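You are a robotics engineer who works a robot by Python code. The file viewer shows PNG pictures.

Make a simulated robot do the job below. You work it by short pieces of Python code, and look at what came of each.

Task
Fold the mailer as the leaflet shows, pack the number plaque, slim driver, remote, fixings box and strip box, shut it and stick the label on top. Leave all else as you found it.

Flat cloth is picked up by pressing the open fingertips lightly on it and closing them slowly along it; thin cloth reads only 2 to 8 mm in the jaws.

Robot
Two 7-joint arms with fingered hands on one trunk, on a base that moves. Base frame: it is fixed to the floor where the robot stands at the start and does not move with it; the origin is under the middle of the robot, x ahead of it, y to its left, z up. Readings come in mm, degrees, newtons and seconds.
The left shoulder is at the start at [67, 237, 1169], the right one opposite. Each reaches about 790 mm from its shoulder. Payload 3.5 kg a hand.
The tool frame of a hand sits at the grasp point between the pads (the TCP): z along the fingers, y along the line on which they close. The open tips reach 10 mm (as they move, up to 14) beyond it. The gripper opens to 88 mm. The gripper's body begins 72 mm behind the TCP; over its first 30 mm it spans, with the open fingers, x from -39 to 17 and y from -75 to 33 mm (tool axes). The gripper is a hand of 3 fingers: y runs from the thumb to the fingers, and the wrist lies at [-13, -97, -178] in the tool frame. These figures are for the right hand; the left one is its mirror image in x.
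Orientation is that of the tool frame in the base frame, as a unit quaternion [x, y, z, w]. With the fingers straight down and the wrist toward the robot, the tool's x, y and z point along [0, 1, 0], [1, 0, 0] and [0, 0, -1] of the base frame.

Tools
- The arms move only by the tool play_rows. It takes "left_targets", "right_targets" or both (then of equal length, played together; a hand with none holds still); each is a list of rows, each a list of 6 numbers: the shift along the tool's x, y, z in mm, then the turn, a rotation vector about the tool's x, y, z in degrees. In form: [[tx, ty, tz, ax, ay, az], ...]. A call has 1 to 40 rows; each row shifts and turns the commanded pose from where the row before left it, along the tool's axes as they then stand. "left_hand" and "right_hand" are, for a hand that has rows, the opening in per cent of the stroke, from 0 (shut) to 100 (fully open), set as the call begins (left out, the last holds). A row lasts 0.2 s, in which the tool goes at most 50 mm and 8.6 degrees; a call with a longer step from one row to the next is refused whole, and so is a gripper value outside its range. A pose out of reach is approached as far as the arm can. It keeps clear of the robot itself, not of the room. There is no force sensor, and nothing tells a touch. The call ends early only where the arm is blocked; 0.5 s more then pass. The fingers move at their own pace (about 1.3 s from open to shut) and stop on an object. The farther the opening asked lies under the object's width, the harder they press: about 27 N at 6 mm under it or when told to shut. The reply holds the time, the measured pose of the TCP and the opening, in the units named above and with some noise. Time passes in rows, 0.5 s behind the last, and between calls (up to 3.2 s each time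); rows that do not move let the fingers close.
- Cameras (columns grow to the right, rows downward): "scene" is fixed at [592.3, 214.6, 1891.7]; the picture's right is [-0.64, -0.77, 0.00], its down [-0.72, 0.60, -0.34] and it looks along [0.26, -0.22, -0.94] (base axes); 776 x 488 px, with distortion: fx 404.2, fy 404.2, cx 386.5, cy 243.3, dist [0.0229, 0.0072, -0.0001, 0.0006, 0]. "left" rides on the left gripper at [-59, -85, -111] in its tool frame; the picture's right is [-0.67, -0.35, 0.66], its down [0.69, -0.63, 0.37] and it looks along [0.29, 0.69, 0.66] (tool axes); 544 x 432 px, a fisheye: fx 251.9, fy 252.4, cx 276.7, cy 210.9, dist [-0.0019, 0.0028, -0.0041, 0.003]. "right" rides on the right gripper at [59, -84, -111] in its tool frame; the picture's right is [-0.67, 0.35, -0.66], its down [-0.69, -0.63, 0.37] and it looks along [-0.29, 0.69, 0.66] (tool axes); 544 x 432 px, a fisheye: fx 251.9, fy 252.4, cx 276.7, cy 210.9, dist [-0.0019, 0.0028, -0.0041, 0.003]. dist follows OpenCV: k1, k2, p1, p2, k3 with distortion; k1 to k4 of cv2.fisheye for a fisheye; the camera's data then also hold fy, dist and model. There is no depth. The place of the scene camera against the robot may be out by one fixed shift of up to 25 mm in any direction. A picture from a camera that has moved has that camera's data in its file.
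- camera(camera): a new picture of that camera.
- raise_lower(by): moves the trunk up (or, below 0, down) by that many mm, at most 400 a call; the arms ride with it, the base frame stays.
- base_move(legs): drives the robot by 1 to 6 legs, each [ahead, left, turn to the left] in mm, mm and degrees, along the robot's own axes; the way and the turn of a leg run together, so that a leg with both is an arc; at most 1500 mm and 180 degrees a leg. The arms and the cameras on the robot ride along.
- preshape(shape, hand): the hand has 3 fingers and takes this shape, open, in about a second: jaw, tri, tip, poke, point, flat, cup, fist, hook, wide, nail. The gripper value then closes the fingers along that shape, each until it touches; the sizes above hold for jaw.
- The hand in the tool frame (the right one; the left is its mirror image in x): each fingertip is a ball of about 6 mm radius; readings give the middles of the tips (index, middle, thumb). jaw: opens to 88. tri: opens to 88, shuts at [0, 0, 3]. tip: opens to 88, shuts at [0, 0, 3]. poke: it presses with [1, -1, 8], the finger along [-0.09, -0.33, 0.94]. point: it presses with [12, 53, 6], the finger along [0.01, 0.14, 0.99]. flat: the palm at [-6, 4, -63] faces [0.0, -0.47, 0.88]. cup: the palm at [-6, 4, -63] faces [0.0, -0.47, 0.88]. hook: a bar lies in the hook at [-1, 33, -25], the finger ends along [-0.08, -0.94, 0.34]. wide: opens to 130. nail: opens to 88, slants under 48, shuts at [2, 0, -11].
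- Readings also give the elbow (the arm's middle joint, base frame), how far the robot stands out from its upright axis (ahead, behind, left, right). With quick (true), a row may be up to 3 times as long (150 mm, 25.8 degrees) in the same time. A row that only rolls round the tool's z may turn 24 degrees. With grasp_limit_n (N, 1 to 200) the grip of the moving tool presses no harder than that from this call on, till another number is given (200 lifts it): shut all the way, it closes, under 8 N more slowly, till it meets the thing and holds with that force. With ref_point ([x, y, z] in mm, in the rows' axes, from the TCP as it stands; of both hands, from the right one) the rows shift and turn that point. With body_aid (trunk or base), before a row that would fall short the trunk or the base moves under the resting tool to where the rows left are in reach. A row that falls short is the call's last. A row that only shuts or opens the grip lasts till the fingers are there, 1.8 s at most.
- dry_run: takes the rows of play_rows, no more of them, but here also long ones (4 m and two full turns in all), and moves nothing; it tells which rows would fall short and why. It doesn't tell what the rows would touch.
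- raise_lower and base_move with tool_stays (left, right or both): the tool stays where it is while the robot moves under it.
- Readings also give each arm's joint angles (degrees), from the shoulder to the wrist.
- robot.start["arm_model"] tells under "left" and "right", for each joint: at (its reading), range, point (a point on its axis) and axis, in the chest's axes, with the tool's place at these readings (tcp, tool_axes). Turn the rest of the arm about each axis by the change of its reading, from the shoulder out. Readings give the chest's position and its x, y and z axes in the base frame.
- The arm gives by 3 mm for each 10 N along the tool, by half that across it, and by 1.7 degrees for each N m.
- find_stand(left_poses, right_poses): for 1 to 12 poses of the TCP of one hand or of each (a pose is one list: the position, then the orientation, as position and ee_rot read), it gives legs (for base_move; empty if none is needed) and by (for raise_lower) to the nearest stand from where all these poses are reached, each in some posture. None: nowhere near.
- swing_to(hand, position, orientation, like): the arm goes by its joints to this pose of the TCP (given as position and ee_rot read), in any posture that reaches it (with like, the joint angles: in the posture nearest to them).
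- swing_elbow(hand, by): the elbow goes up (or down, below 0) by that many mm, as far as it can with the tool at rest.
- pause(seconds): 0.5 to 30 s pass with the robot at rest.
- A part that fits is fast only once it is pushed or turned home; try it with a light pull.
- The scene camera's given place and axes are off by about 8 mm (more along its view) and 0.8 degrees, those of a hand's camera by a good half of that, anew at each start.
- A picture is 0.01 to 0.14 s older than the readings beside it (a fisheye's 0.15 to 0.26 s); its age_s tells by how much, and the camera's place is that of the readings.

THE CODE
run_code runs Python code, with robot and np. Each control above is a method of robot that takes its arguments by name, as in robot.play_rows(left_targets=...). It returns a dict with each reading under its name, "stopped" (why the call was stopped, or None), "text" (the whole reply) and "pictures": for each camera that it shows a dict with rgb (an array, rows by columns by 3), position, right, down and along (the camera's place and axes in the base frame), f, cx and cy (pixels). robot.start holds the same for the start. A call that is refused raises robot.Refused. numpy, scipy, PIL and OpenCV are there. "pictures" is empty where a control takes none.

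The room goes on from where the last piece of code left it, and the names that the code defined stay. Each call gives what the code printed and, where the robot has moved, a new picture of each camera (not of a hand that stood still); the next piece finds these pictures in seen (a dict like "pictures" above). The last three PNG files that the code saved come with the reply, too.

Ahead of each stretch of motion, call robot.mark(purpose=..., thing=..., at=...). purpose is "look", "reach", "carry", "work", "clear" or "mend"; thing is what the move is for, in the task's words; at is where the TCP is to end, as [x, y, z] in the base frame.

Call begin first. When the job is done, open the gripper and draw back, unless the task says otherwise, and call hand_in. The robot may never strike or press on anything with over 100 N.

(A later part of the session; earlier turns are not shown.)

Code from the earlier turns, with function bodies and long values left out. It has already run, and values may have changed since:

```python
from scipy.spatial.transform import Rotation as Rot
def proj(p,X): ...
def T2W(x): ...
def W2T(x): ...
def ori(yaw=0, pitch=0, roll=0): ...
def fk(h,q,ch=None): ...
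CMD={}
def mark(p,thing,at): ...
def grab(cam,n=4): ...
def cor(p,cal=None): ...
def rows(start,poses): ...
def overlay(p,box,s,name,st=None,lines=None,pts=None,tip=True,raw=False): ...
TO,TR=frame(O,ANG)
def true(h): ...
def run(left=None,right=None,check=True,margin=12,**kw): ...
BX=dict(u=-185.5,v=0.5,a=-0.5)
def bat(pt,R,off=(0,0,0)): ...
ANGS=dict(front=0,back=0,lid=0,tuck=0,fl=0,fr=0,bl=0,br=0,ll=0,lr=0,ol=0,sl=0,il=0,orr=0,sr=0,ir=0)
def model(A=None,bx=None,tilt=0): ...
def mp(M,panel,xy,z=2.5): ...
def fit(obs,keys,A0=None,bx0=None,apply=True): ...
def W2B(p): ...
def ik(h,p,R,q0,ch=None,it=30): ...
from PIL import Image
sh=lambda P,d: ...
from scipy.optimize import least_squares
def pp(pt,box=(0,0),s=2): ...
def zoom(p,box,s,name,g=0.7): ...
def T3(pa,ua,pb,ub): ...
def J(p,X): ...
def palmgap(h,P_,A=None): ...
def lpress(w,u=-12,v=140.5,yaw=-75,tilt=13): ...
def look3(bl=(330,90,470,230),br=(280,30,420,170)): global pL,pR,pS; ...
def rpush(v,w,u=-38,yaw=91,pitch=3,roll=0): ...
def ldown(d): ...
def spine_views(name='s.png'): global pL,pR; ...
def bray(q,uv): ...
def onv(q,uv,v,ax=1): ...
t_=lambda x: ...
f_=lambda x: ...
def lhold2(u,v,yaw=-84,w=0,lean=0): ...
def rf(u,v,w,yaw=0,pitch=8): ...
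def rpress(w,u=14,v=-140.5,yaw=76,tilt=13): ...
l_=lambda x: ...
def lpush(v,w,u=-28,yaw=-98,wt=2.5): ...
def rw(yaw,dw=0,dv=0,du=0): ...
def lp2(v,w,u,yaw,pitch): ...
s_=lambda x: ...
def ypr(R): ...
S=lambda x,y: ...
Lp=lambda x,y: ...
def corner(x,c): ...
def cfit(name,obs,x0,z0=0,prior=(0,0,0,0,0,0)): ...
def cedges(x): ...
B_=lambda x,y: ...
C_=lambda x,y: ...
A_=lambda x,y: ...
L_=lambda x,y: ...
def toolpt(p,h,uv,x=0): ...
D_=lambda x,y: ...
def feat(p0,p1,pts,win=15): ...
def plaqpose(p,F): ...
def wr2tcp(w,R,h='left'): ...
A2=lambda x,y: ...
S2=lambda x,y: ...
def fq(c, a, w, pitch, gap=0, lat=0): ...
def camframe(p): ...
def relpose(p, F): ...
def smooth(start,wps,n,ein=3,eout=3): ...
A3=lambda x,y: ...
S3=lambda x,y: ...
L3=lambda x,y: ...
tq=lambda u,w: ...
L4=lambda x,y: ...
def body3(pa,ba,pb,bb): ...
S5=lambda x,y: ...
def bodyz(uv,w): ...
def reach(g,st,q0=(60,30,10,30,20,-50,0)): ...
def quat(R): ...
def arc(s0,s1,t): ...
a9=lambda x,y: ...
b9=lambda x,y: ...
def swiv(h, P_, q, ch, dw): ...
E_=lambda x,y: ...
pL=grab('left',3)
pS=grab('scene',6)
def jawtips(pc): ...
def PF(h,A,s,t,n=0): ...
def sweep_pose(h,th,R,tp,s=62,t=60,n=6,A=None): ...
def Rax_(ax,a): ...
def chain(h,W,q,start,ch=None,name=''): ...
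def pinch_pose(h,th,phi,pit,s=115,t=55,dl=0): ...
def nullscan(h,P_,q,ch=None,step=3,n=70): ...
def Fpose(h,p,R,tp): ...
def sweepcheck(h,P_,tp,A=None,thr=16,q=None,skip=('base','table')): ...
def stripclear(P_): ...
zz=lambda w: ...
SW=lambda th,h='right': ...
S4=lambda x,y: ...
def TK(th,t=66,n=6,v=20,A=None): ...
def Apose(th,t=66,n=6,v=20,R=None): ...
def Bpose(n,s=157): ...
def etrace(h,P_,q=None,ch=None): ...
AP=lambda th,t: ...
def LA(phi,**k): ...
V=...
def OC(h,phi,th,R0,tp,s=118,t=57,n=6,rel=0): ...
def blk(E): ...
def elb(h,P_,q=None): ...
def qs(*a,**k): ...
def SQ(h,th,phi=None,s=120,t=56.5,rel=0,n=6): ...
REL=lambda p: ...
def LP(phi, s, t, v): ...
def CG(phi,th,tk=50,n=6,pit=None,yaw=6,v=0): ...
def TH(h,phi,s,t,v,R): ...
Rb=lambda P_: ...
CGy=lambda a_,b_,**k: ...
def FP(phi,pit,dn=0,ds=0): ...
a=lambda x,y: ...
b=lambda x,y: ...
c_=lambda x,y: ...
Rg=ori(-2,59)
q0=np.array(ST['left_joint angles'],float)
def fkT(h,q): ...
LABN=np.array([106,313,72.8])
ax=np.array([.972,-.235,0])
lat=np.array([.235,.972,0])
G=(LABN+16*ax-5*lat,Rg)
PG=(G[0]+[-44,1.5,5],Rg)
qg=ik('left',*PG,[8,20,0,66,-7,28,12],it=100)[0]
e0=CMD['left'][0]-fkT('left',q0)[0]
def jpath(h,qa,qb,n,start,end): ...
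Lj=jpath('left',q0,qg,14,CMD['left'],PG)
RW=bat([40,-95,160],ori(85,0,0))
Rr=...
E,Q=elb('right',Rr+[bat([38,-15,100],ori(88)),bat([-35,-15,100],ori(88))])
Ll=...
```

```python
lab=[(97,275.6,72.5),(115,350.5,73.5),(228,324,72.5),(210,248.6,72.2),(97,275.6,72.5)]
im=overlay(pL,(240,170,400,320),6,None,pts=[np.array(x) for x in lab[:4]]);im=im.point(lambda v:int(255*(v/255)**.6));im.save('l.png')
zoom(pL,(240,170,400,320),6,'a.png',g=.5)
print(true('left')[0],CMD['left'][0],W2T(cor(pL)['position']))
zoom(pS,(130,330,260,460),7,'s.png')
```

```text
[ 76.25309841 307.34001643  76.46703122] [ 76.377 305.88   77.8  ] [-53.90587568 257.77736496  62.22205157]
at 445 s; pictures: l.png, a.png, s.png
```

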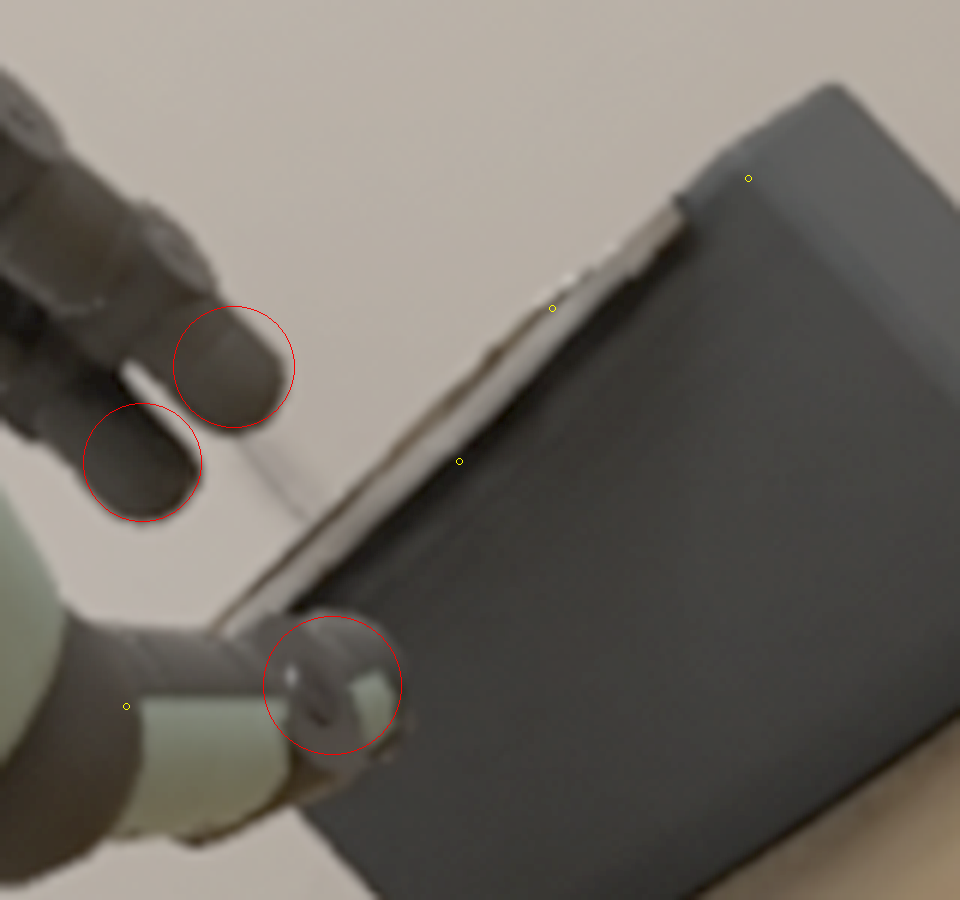

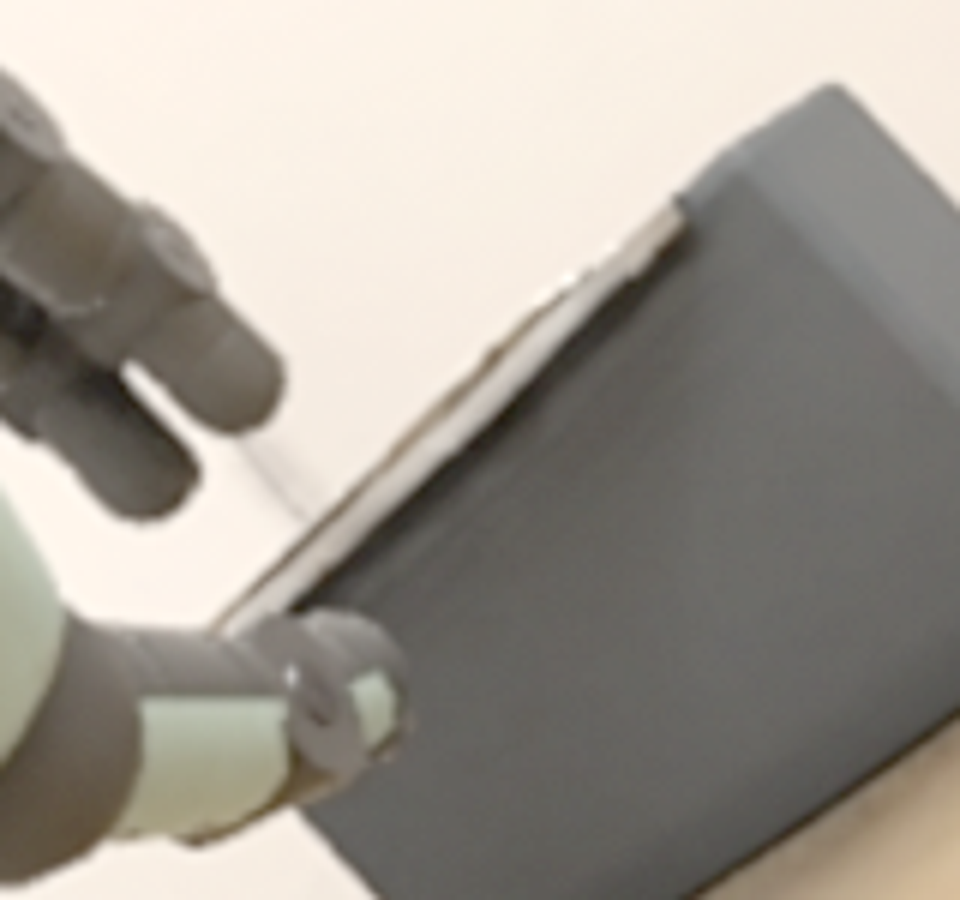

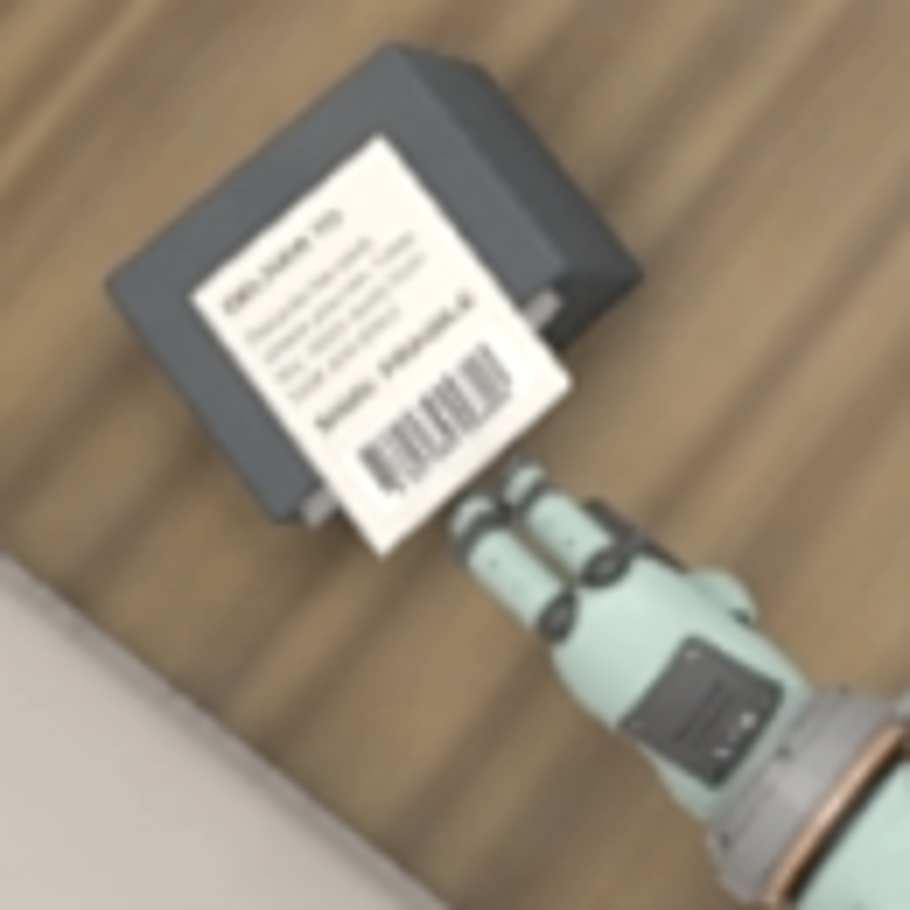

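```python
G=(np.array([119,305.5,77.2]),Rg)
mark('reach','label',G[0])
run(left=smooth(CMD['left'],[G],4,ein=1,eout=2),check=False,quiet=True)
run(left=[G],lh=0,grasp_limit_n=10,check=False)
pL=grab('left',6);pS=grab('scene',6);pR=grab('right',6)
zoom(pL,(220,150,420,340),5,'l.png',g=.5);zoom(pS,(130,330,260,460),7,'s.png');zoom(pR,(290,60,400,180),8,'r.png')
```

```text
max step 17 mm 0.0 deg
t 447.9 stopped None base [-466.2  -56.7    0.1] chest z 1253.5
left [118.  306.3  76.5]  err [-1.   0.8 -0.7] rot [0.6 0.8 0.1] w 4.4 jaw elbow [-350.  287.  205.] q [15. 22. -2. 58. -3. 30. 10.]
    tips [[-4.7, 7.2, 3.1], [9.1, 8.2, 2.5], [0.7, -3.7, 1.4]] -> [[124.3, 301.4, 80.9], [124.8, 315.2, 82.2], [117.3, 307.1, 72.6]]
right [ -26.1 -154.2  160.2]  err [-0.4 -0.7  0.2] rot [-0.2  0.3  0.2] w 40.9 wide elbow [-208. -472.  379.] q [ 55.  50. -62.  99. 106. -62. -18.]
    tips [[4.8, 26.5, 3.1], [-9.7, 26.2, 3.2], [0.7, -27.1, 2.9]] -> [[-27.6, -127.3, 157.0], [-13.2, -129.4, 156.8], [-30.1, -181.0, 157.4]]
at 448 s; pictures: scene, left, l.png, s.png, r.png
```

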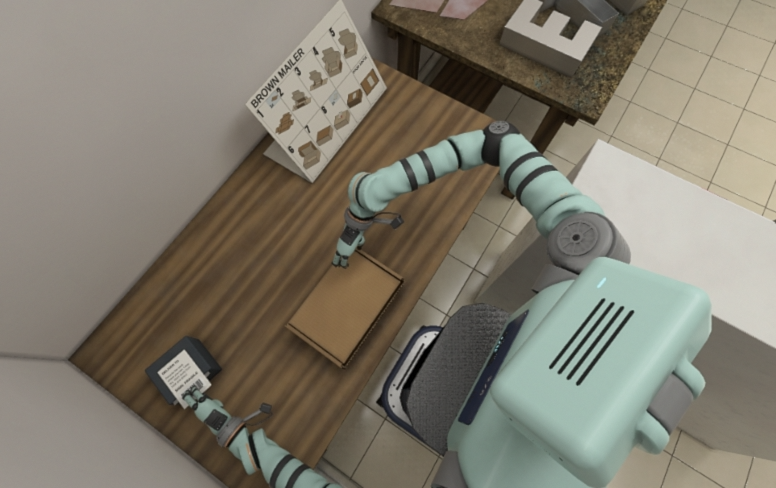

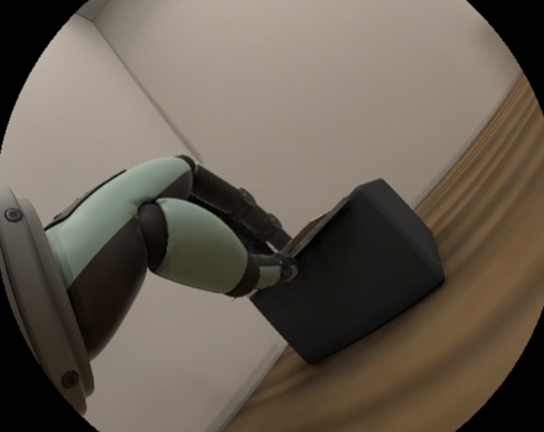

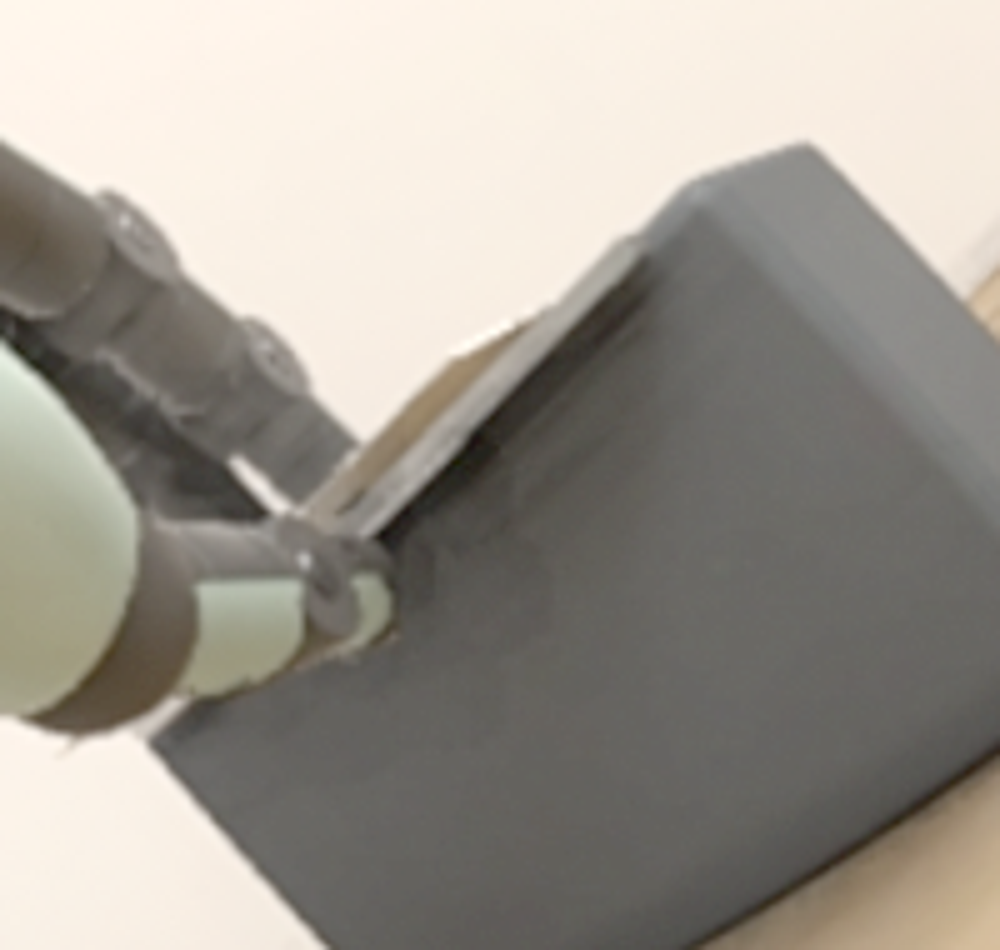

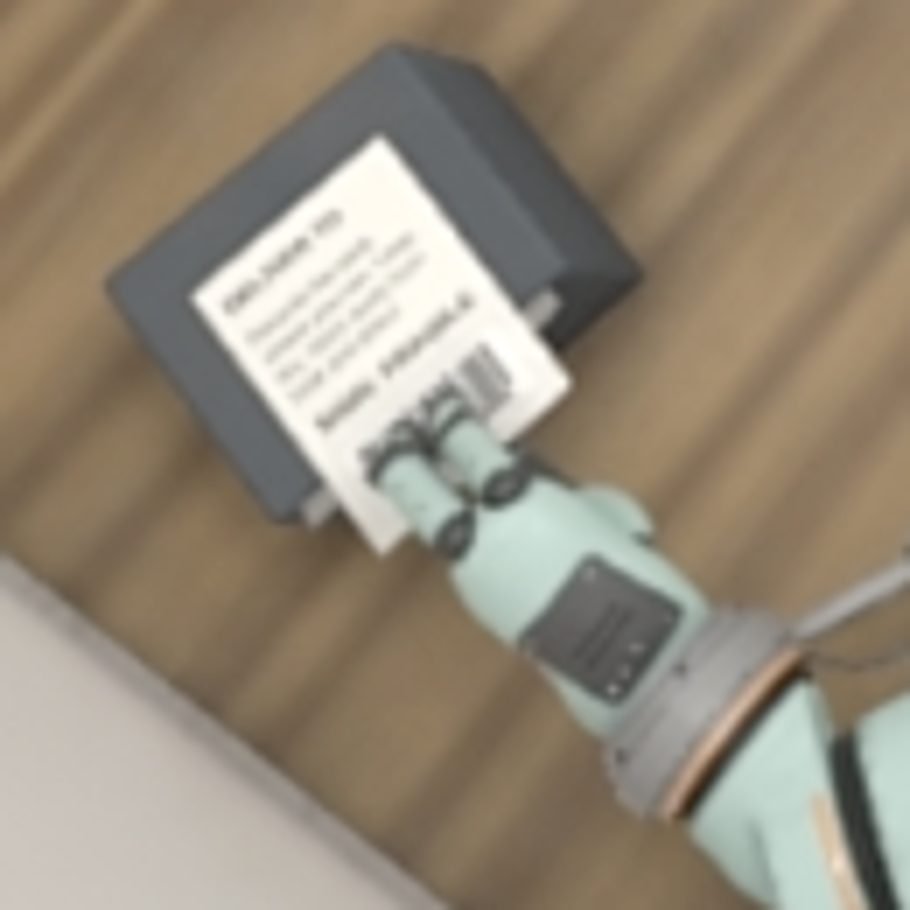

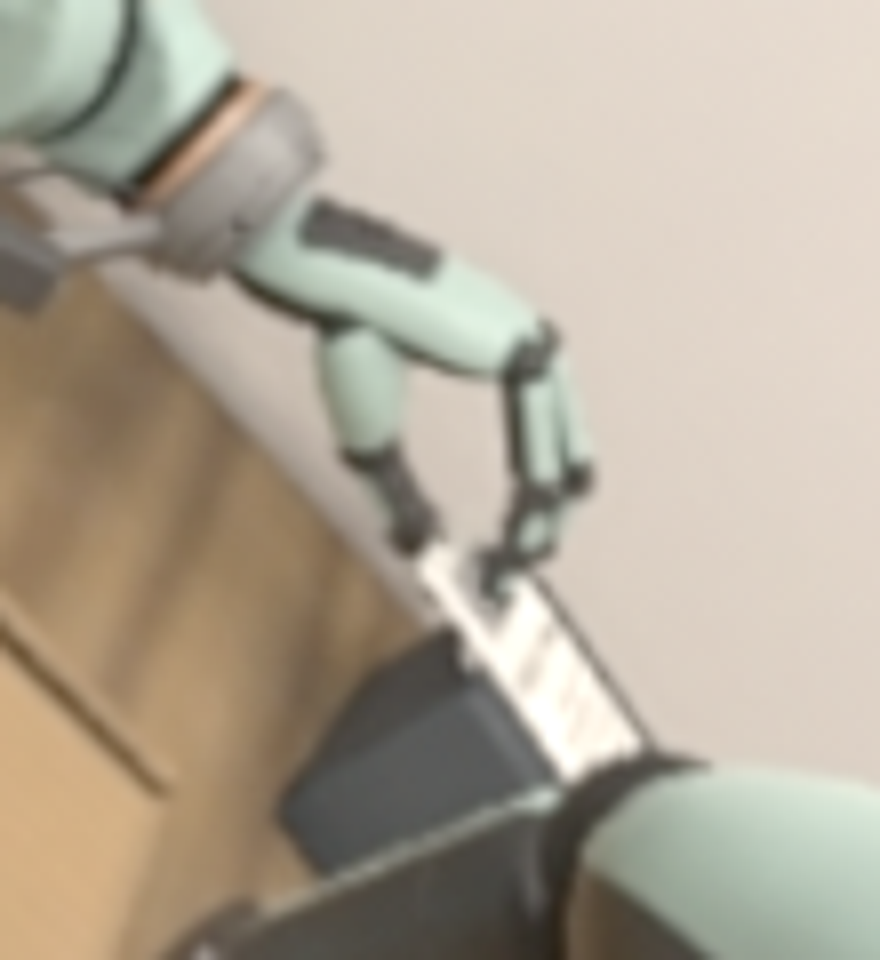

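```python
W=(G[0]+5*ax+[0,0,20],ori(-2,59))
mark('work','label',W[0])
run(left=smooth(CMD['left'],[W],4,ein=1,eout=0),check=False)
def look_lab():
    global pL,pS,pR
    pL=grab('left',6);pS=grab('scene',6);pR=grab('right',6)
    zoom(pL,(220,130,440,360),4.5,'l.png',g=.5);zoom(pS,(130,330,260,460),7,'s.png');zoom(pR,(290,60,400,180),8,'r.png')
look_lab()
```

```text
max step 6 mm 0.0 deg
t 449.1 stopped None base [-466.2  -56.7    0.1] chest z 1253.5
left [124.3 305.6  95.8]  err [ 0.4  1.2 -1.4] rot [ 0.6  1.  -0. ] w 4.2 jaw elbow [-349.  292.  210.] q [14. 22. -2. 63. -2. 24. 12.]
    tips [[-4.9, 5.7, 2.3], [9.7, 5.5, 2.2], [-0.1, -3.2, 1.0]] -> [[129.1, 300.4, 99.3], [129.4, 315.0, 99.4], [123.4, 305.5, 92.5]]
right [ -26.  -154.1  160.3]  err [-0.3 -0.6  0.3] rot [-0.2  0.3  0.2] w 40.9 wide elbow [-208. -472.  379.] q [ 55.  50. -62.  99. 106. -62. -18.]
    tips [[4.8, 26.5, 3.1], [-9.7, 26.2, 3.2], [0.7, -27.1, 2.9]] -> [[-27.6, -127.2, 157.1], [-13.2, -129.3, 156.9], [-30.0, -180.9, 157.5]]
at 449 s; pictures: scene, left, l.png, s.png, r.png
```

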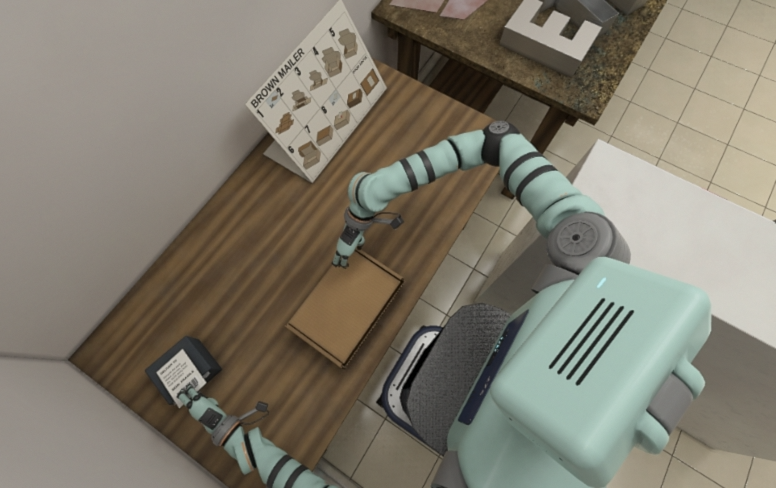

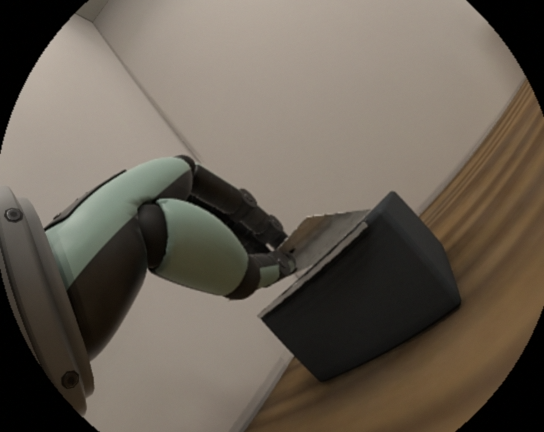

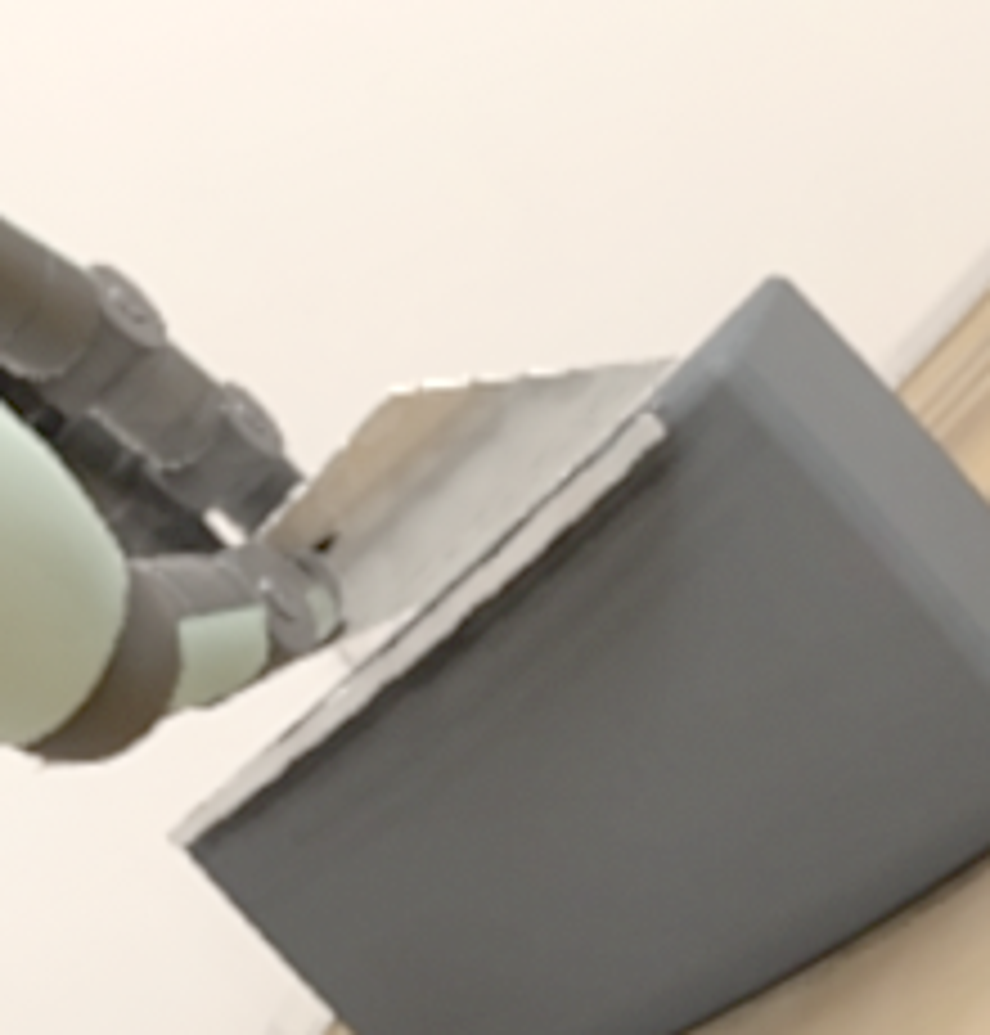

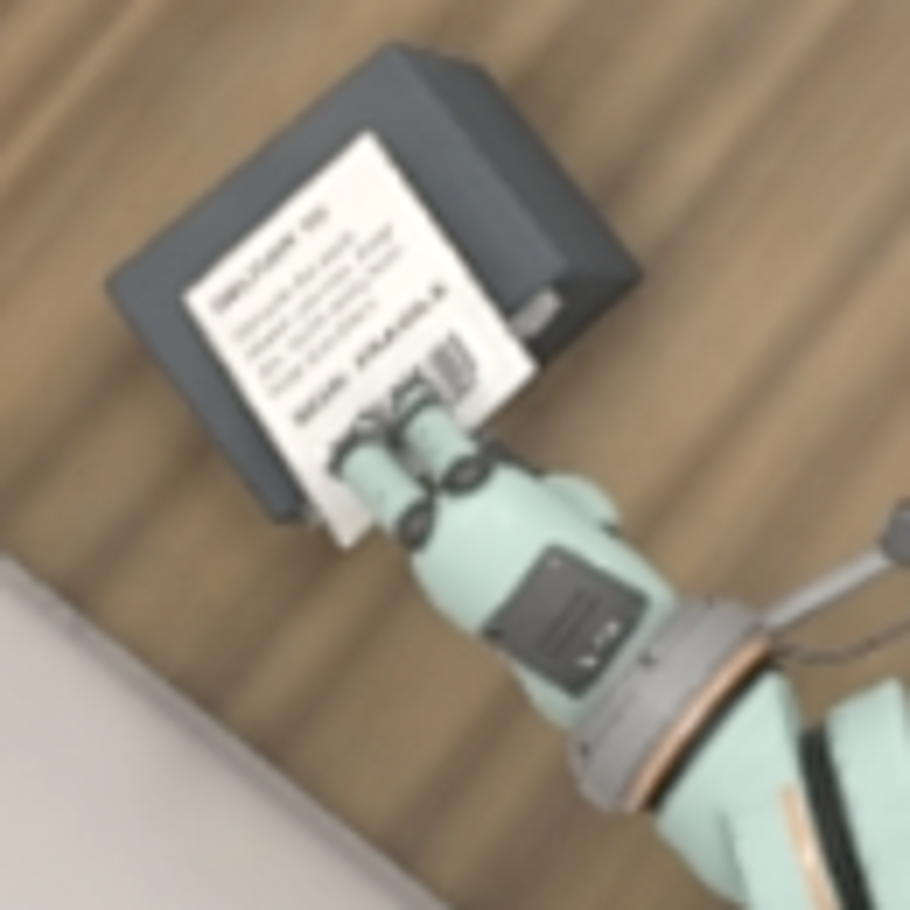

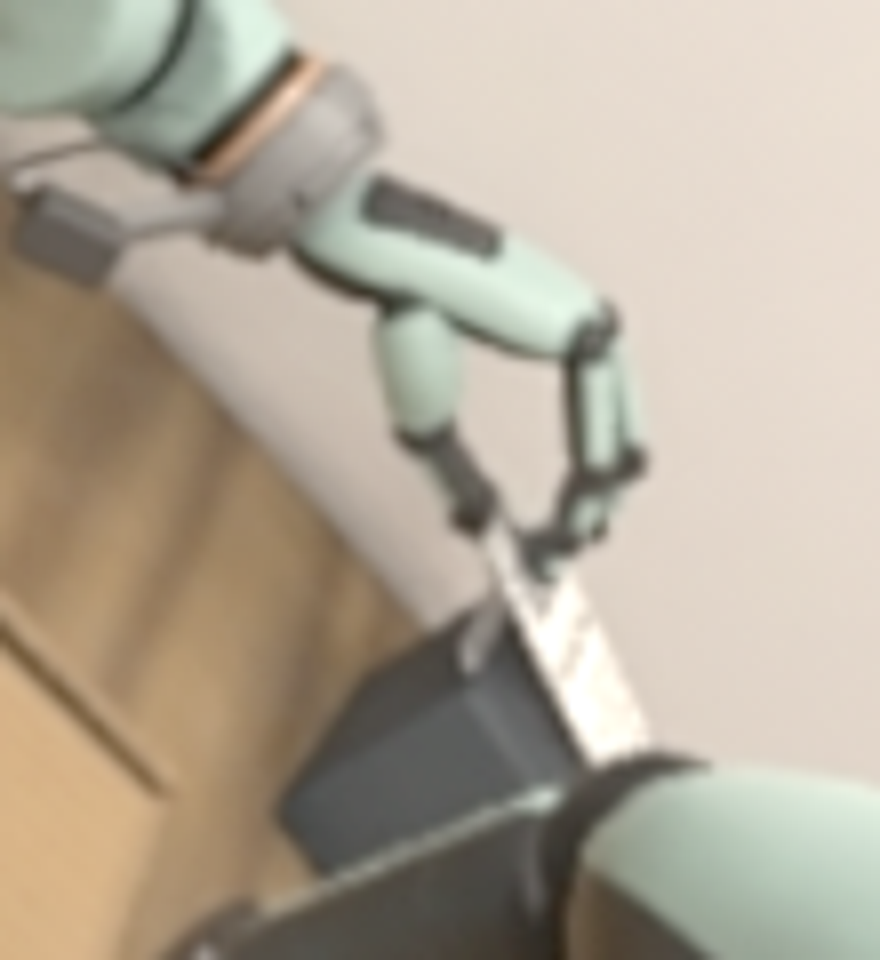

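```python
Ll=smooth(CMD['left'],[(G[0]+8*ax+[0,0,50],ori(-2,62)),((112,290,158),ori(0,67)),((80,240,168),ori(3,70))],8,ein=1,eout=1)
mark('carry','label',Ll[-1][0])
run(left=Ll)
pL=grab('left',6);pS=grab('scene',6);pR=grab('right',6)
zoom(pL,(200,110,460,370),4,'l.png',g=.6);zoom(pS,(130,300,290,460),6,'s.png');zoom(pR,(300,30,440,180),6.5,'r.png')
```

```text
max step 20 mm 2.7 deg
left clear {'block': 624, 'wall': 49, 'table': 176, 'lim': 28} e 0.000 end q [ 5.  6.  6. 86. -5. 22. -1.] elbow [-404.  217.  175.] wrist [-121.  242.  138.]
dry 8 rows ok
t 451.2 stopped None base [-466.2  -56.7    0.1] chest z 1253.3
left [ 80.6 242.  166.4]  err [ 0.6  2.  -1.6] rot [0.6 1.2 0.1] w 3.2 jaw elbow [-406.  221.  174.] q [ 4.  6.  5. 87. -4. 20.  0.]
    tips [[-5.0, 5.1, 1.2], [9.0, 5.9, 2.4], [-0.1, -3.2, 1.0]] -> [[83.9, 237.1, 170.6], [84.5, 251.1, 171.1], [80.4, 241.9, 163.0]]
right [ -25.9 -154.7  160.2]  err [-0.2 -1.2  0.2] rot [-0.2  0.3  0.2] w 40.9 wide elbow [-208. -474.  378.] q [ 55.  50. -62.  98. 106. -62. -18.]
    tips [[4.8, 26.5, 3.1], [-9.7, 26.2, 3.2], [0.7, -27.1, 2.9]] -> [[-27.4, -127.8, 157.0], [-13.1, -129.9, 156.8], [-29.9, -181.5, 157.4]]
at 451 s; pictures: scene, left, l.png, s.png, r.png
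```

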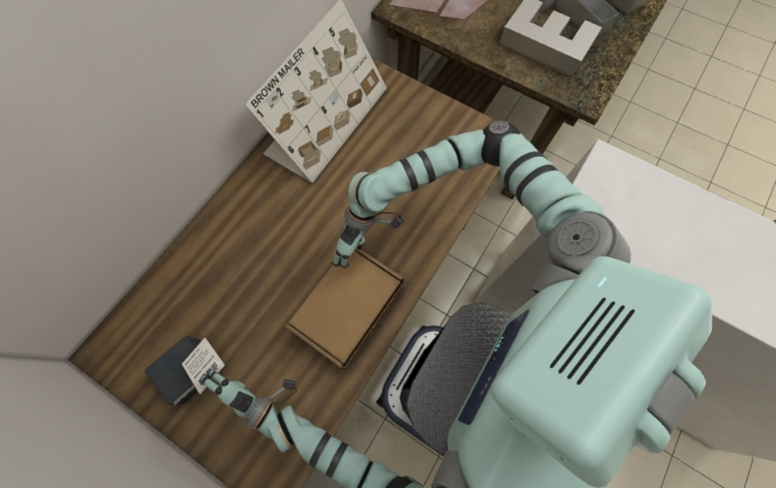

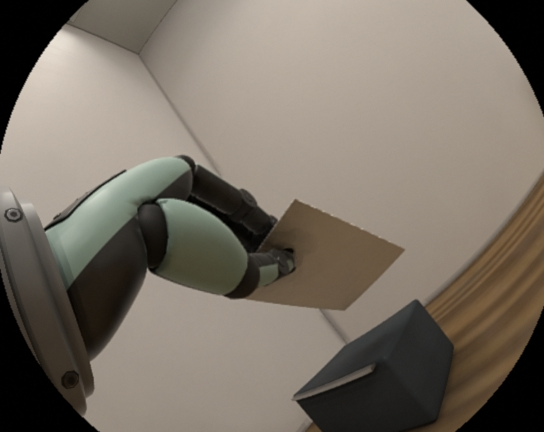

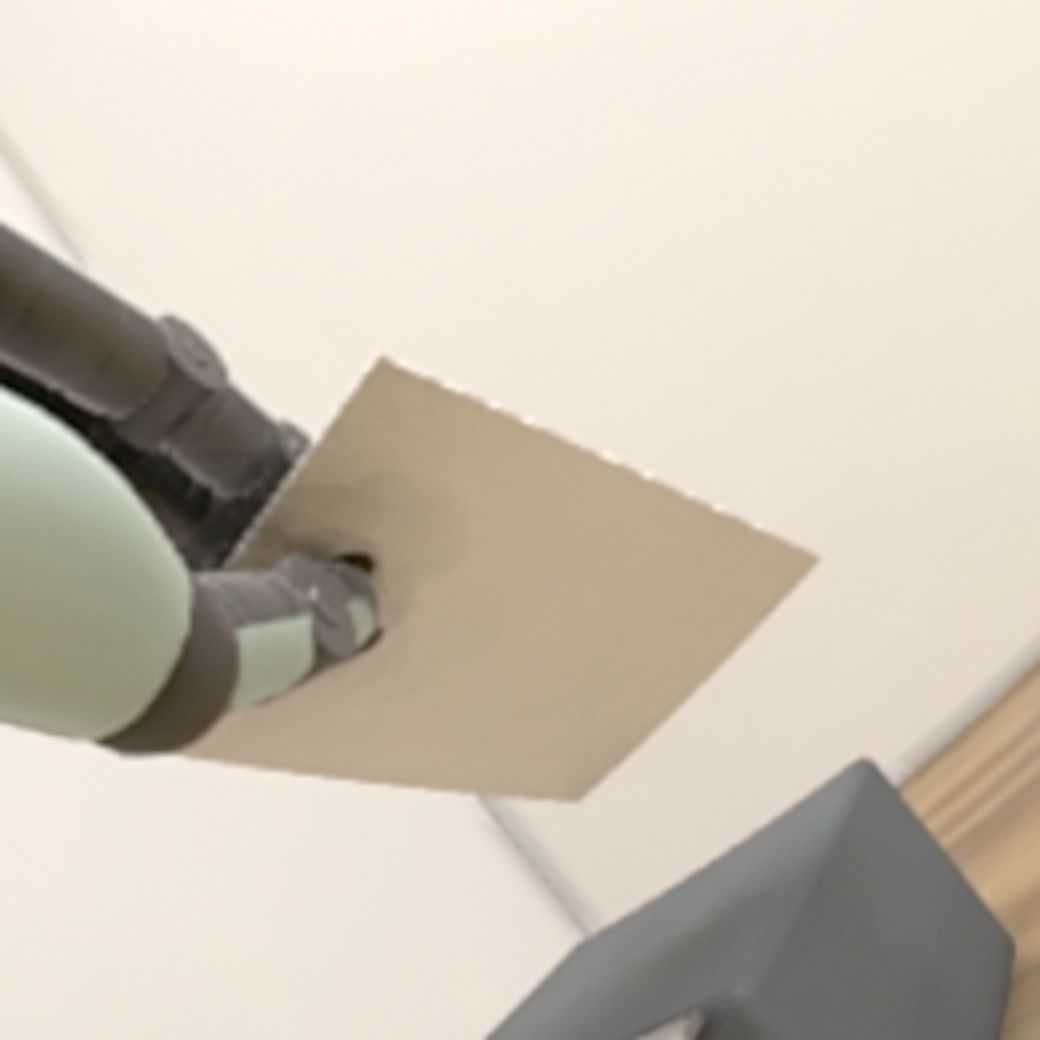

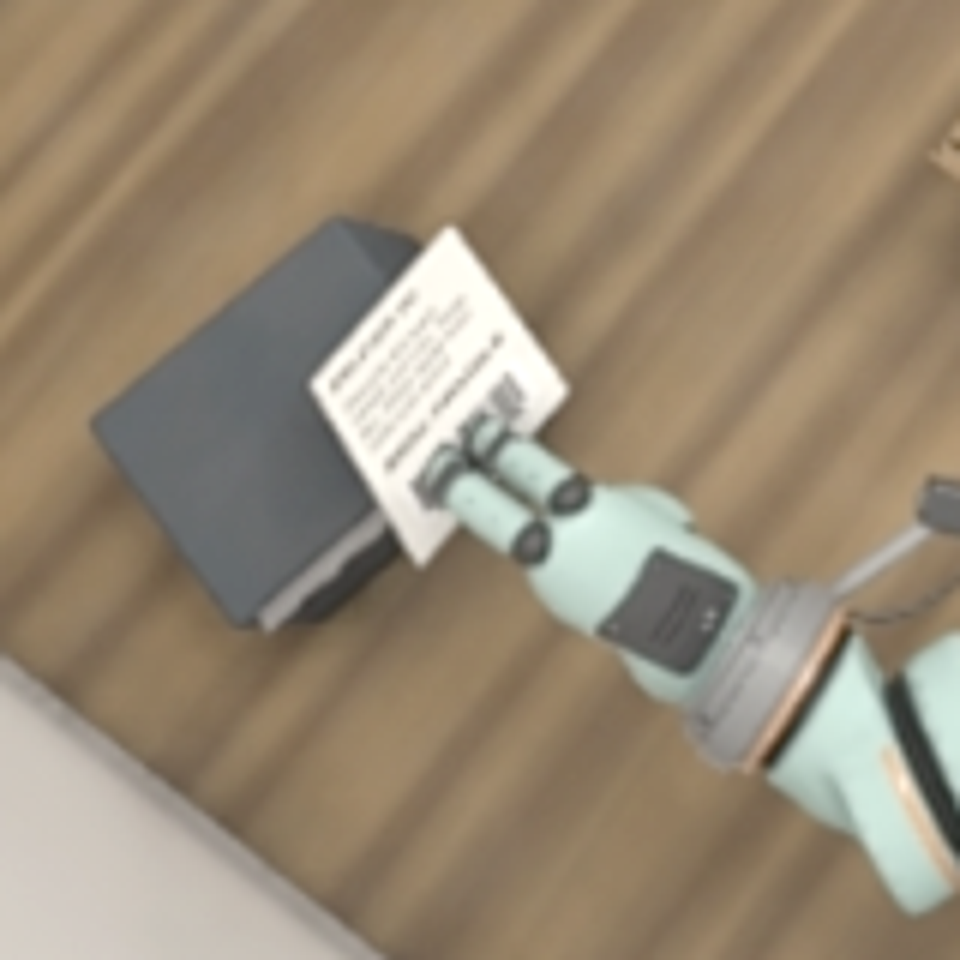

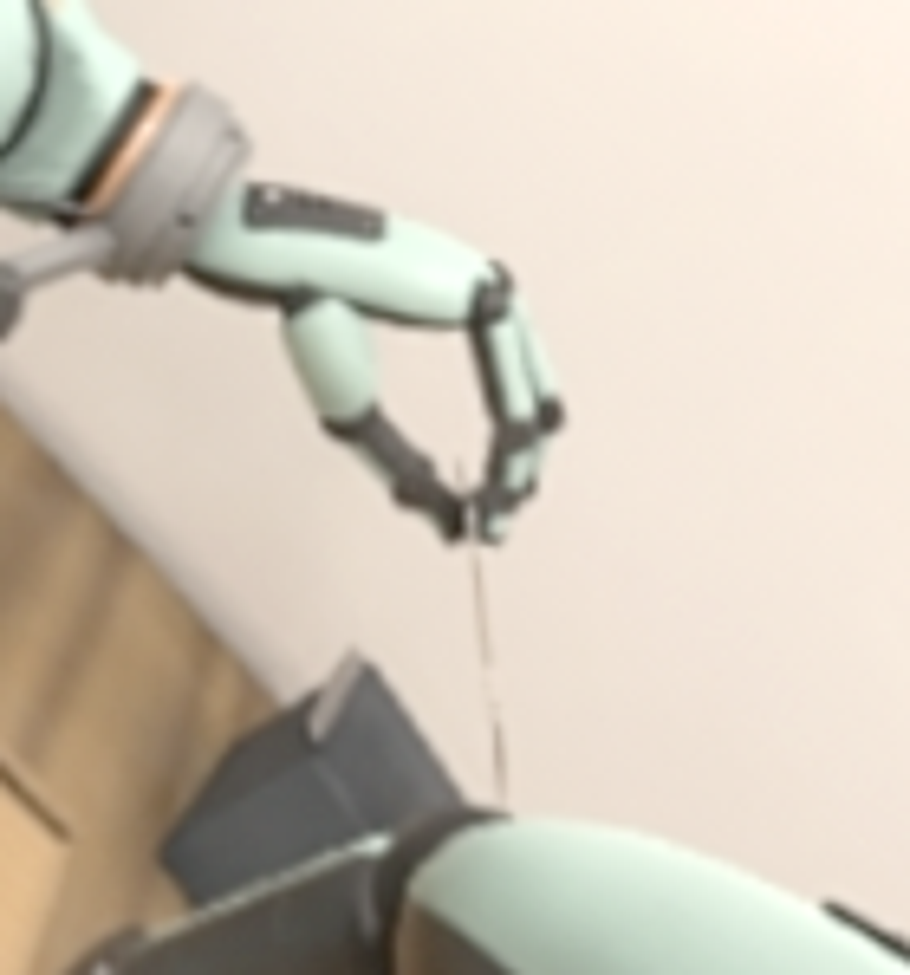

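```python
a=lambda x,y:pp((x,y),(200,110),4);c_=lambda x,y:pp((x,y),(130,300),6)
LW,LL=78,116
cor4=np.array([[0,-LW/2,0],[LL,-LW/2,0],[LL,LW/2,0],[0,LW/2,0]])
ob=[(pL,0,a(384,355)),(pL,1,a(820,558)),(pL,2,a(579,801)),(pS,0,c_(571,389)),(pS,1,c_(450,224)),(pS,2,c_(308,383)),(pS,3,c_(420,570))]
def labfit(ob,x0):
    def res(x):
        X=x[:3]+cor4@Rot.from_rotvec(x[3:]).as_matrix().T
        return np.concatenate([proj(cor(p),T2W(X[i]))[0]-uv for p,i,uv in ob])
    s=least_squares(res,x0);print('res',s.fun.round(1));return s.x
x=labfit(ob,np.r_[68,248,172,0,.4,-.1]);RL=Rot.from_rotvec(x[3:]).as_matrix();print((x[:3]+cor4@RL.T).round(1),Rot.from_matrix(RL).as_euler('ZYX',degrees=True).round(1))
pt,Rt=true('left');LT=(Rt.T@(x[:3]-pt),Rt.T@RL);print(LT[0].round(1),LT[1].round(2))
pS2=grab('scene',16);zoom(pS2,(320,60,390,135),13,'a.png',g=1)
zoom(pS2,(270,230,420,380),6.5,'s.png')
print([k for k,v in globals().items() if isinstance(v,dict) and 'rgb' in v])
```

```text
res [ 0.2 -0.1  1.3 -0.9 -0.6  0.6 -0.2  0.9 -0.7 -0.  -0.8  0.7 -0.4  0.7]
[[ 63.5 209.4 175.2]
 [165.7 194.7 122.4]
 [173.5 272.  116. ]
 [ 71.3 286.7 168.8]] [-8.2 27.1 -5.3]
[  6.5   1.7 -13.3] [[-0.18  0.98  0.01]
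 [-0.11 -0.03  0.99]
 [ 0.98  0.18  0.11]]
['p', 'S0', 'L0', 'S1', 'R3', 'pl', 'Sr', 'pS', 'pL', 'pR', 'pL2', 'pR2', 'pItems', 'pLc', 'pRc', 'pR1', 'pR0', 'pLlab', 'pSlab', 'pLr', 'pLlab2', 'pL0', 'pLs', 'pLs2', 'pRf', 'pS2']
at 451 s; pictures: a.png, s.png
```

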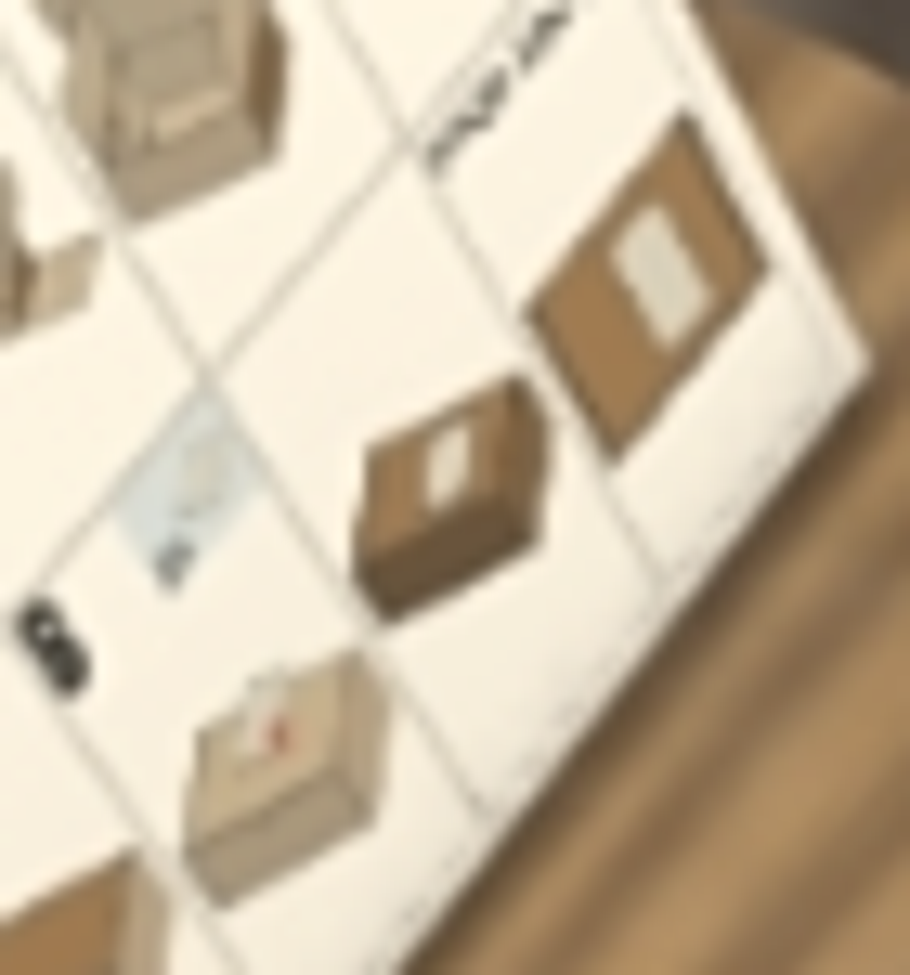

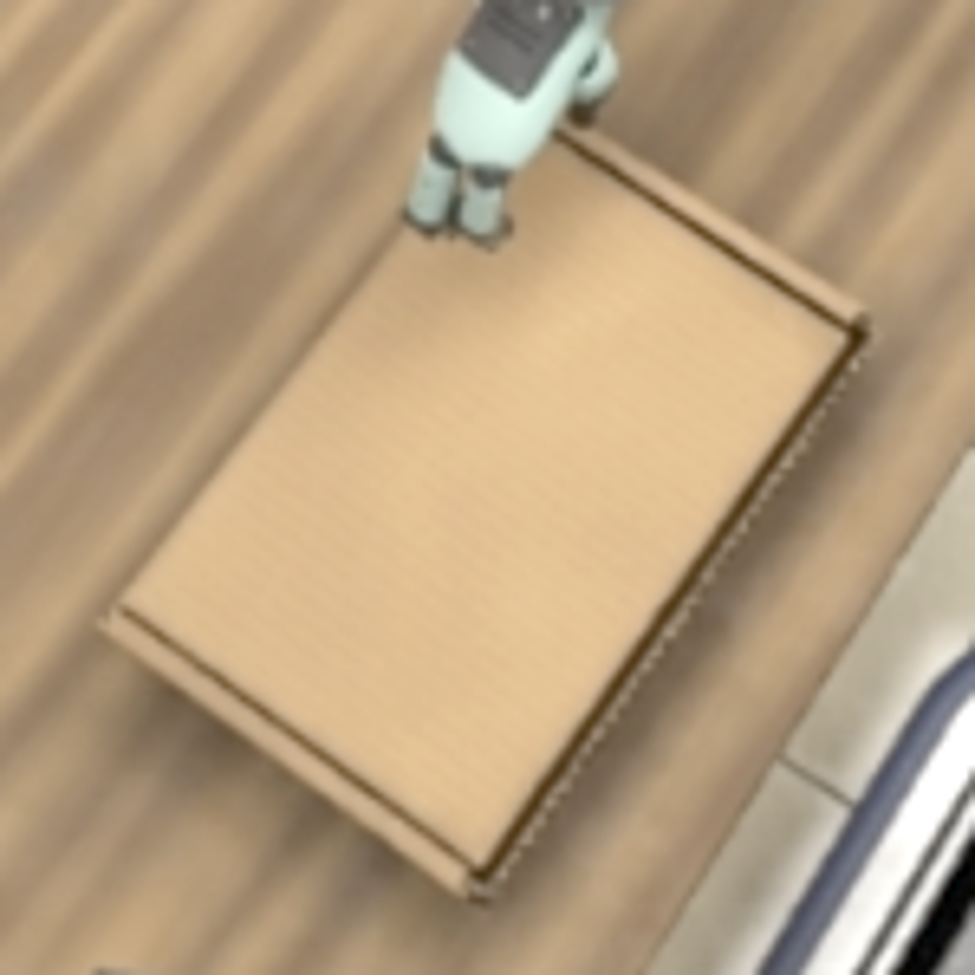

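```python
Image.fromarray(pR['rgb']).resize((1088,864),Image.LANCZOS).save('r0.png')
X=[]
for n,s_,r_ in(('back-left',(125,607),(619,317)),('front-left',(476,873),(438,154)),('front-right',(851,335),(128,405))):
    x_,e=T3(pS2,S3(*s_),pR,Lp(*r_));X.append(x_);print(n,x_.round(1),W2B(x_).round(1),e)
obs=[(pS2,'lid',(174.5,122),S3(125,607)),(pS2,'lid',(343.5,122),S3(476,873)),(pS2,'lid',(343.5,-122),S3(851,335)),(pR,'lid',(174.5,122),Lp(619,317)),(pR,'lid',(343.5,122),Lp(438,154)),(pR,'lid',(343.5,-122),Lp(128,405)),(pR,'lid',(174.5,-122),Lp(488,674))]
fit(obs,['u','v','a','lid'])
M=model();print([W2B(mp(M,'lid',(x_,0),z=0)).round(1) for x_ in(174.5,259,343.5)])
overlay(pR,(0,0,544,432),2,'r.png',lines=[M[k] for k in('lid','front','orr','ol')])
```

```text
back-left [23.4 61.5 92.4] [ 80.7 121.7  92.4] [0.7, 0.7]
front-left [-143.8   69.6   84. ] [-86.6 123.3  84. ] [0.6, 0.6]
front-right [-152.3 -178.3   86.4] [ -85.5 -124.7   86.4] [1.0, 1.0]
{'u': -62.5, 'v': -58.9, 'a': -2.1, 'lid': 89.1} res [ 0.2 -0.6  0.8 -1.3 -0.5  0.3 -0.8  3.3  0.1  0.3 -0.7 -0.2  0.9 -2.6]
[array([83.6,  0. , 91. ]), array([-0.9,  0. , 89.6]), array([-85.4,   0. ,  88.2])]
at 451 s; pictures: r0.png, r.png
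```

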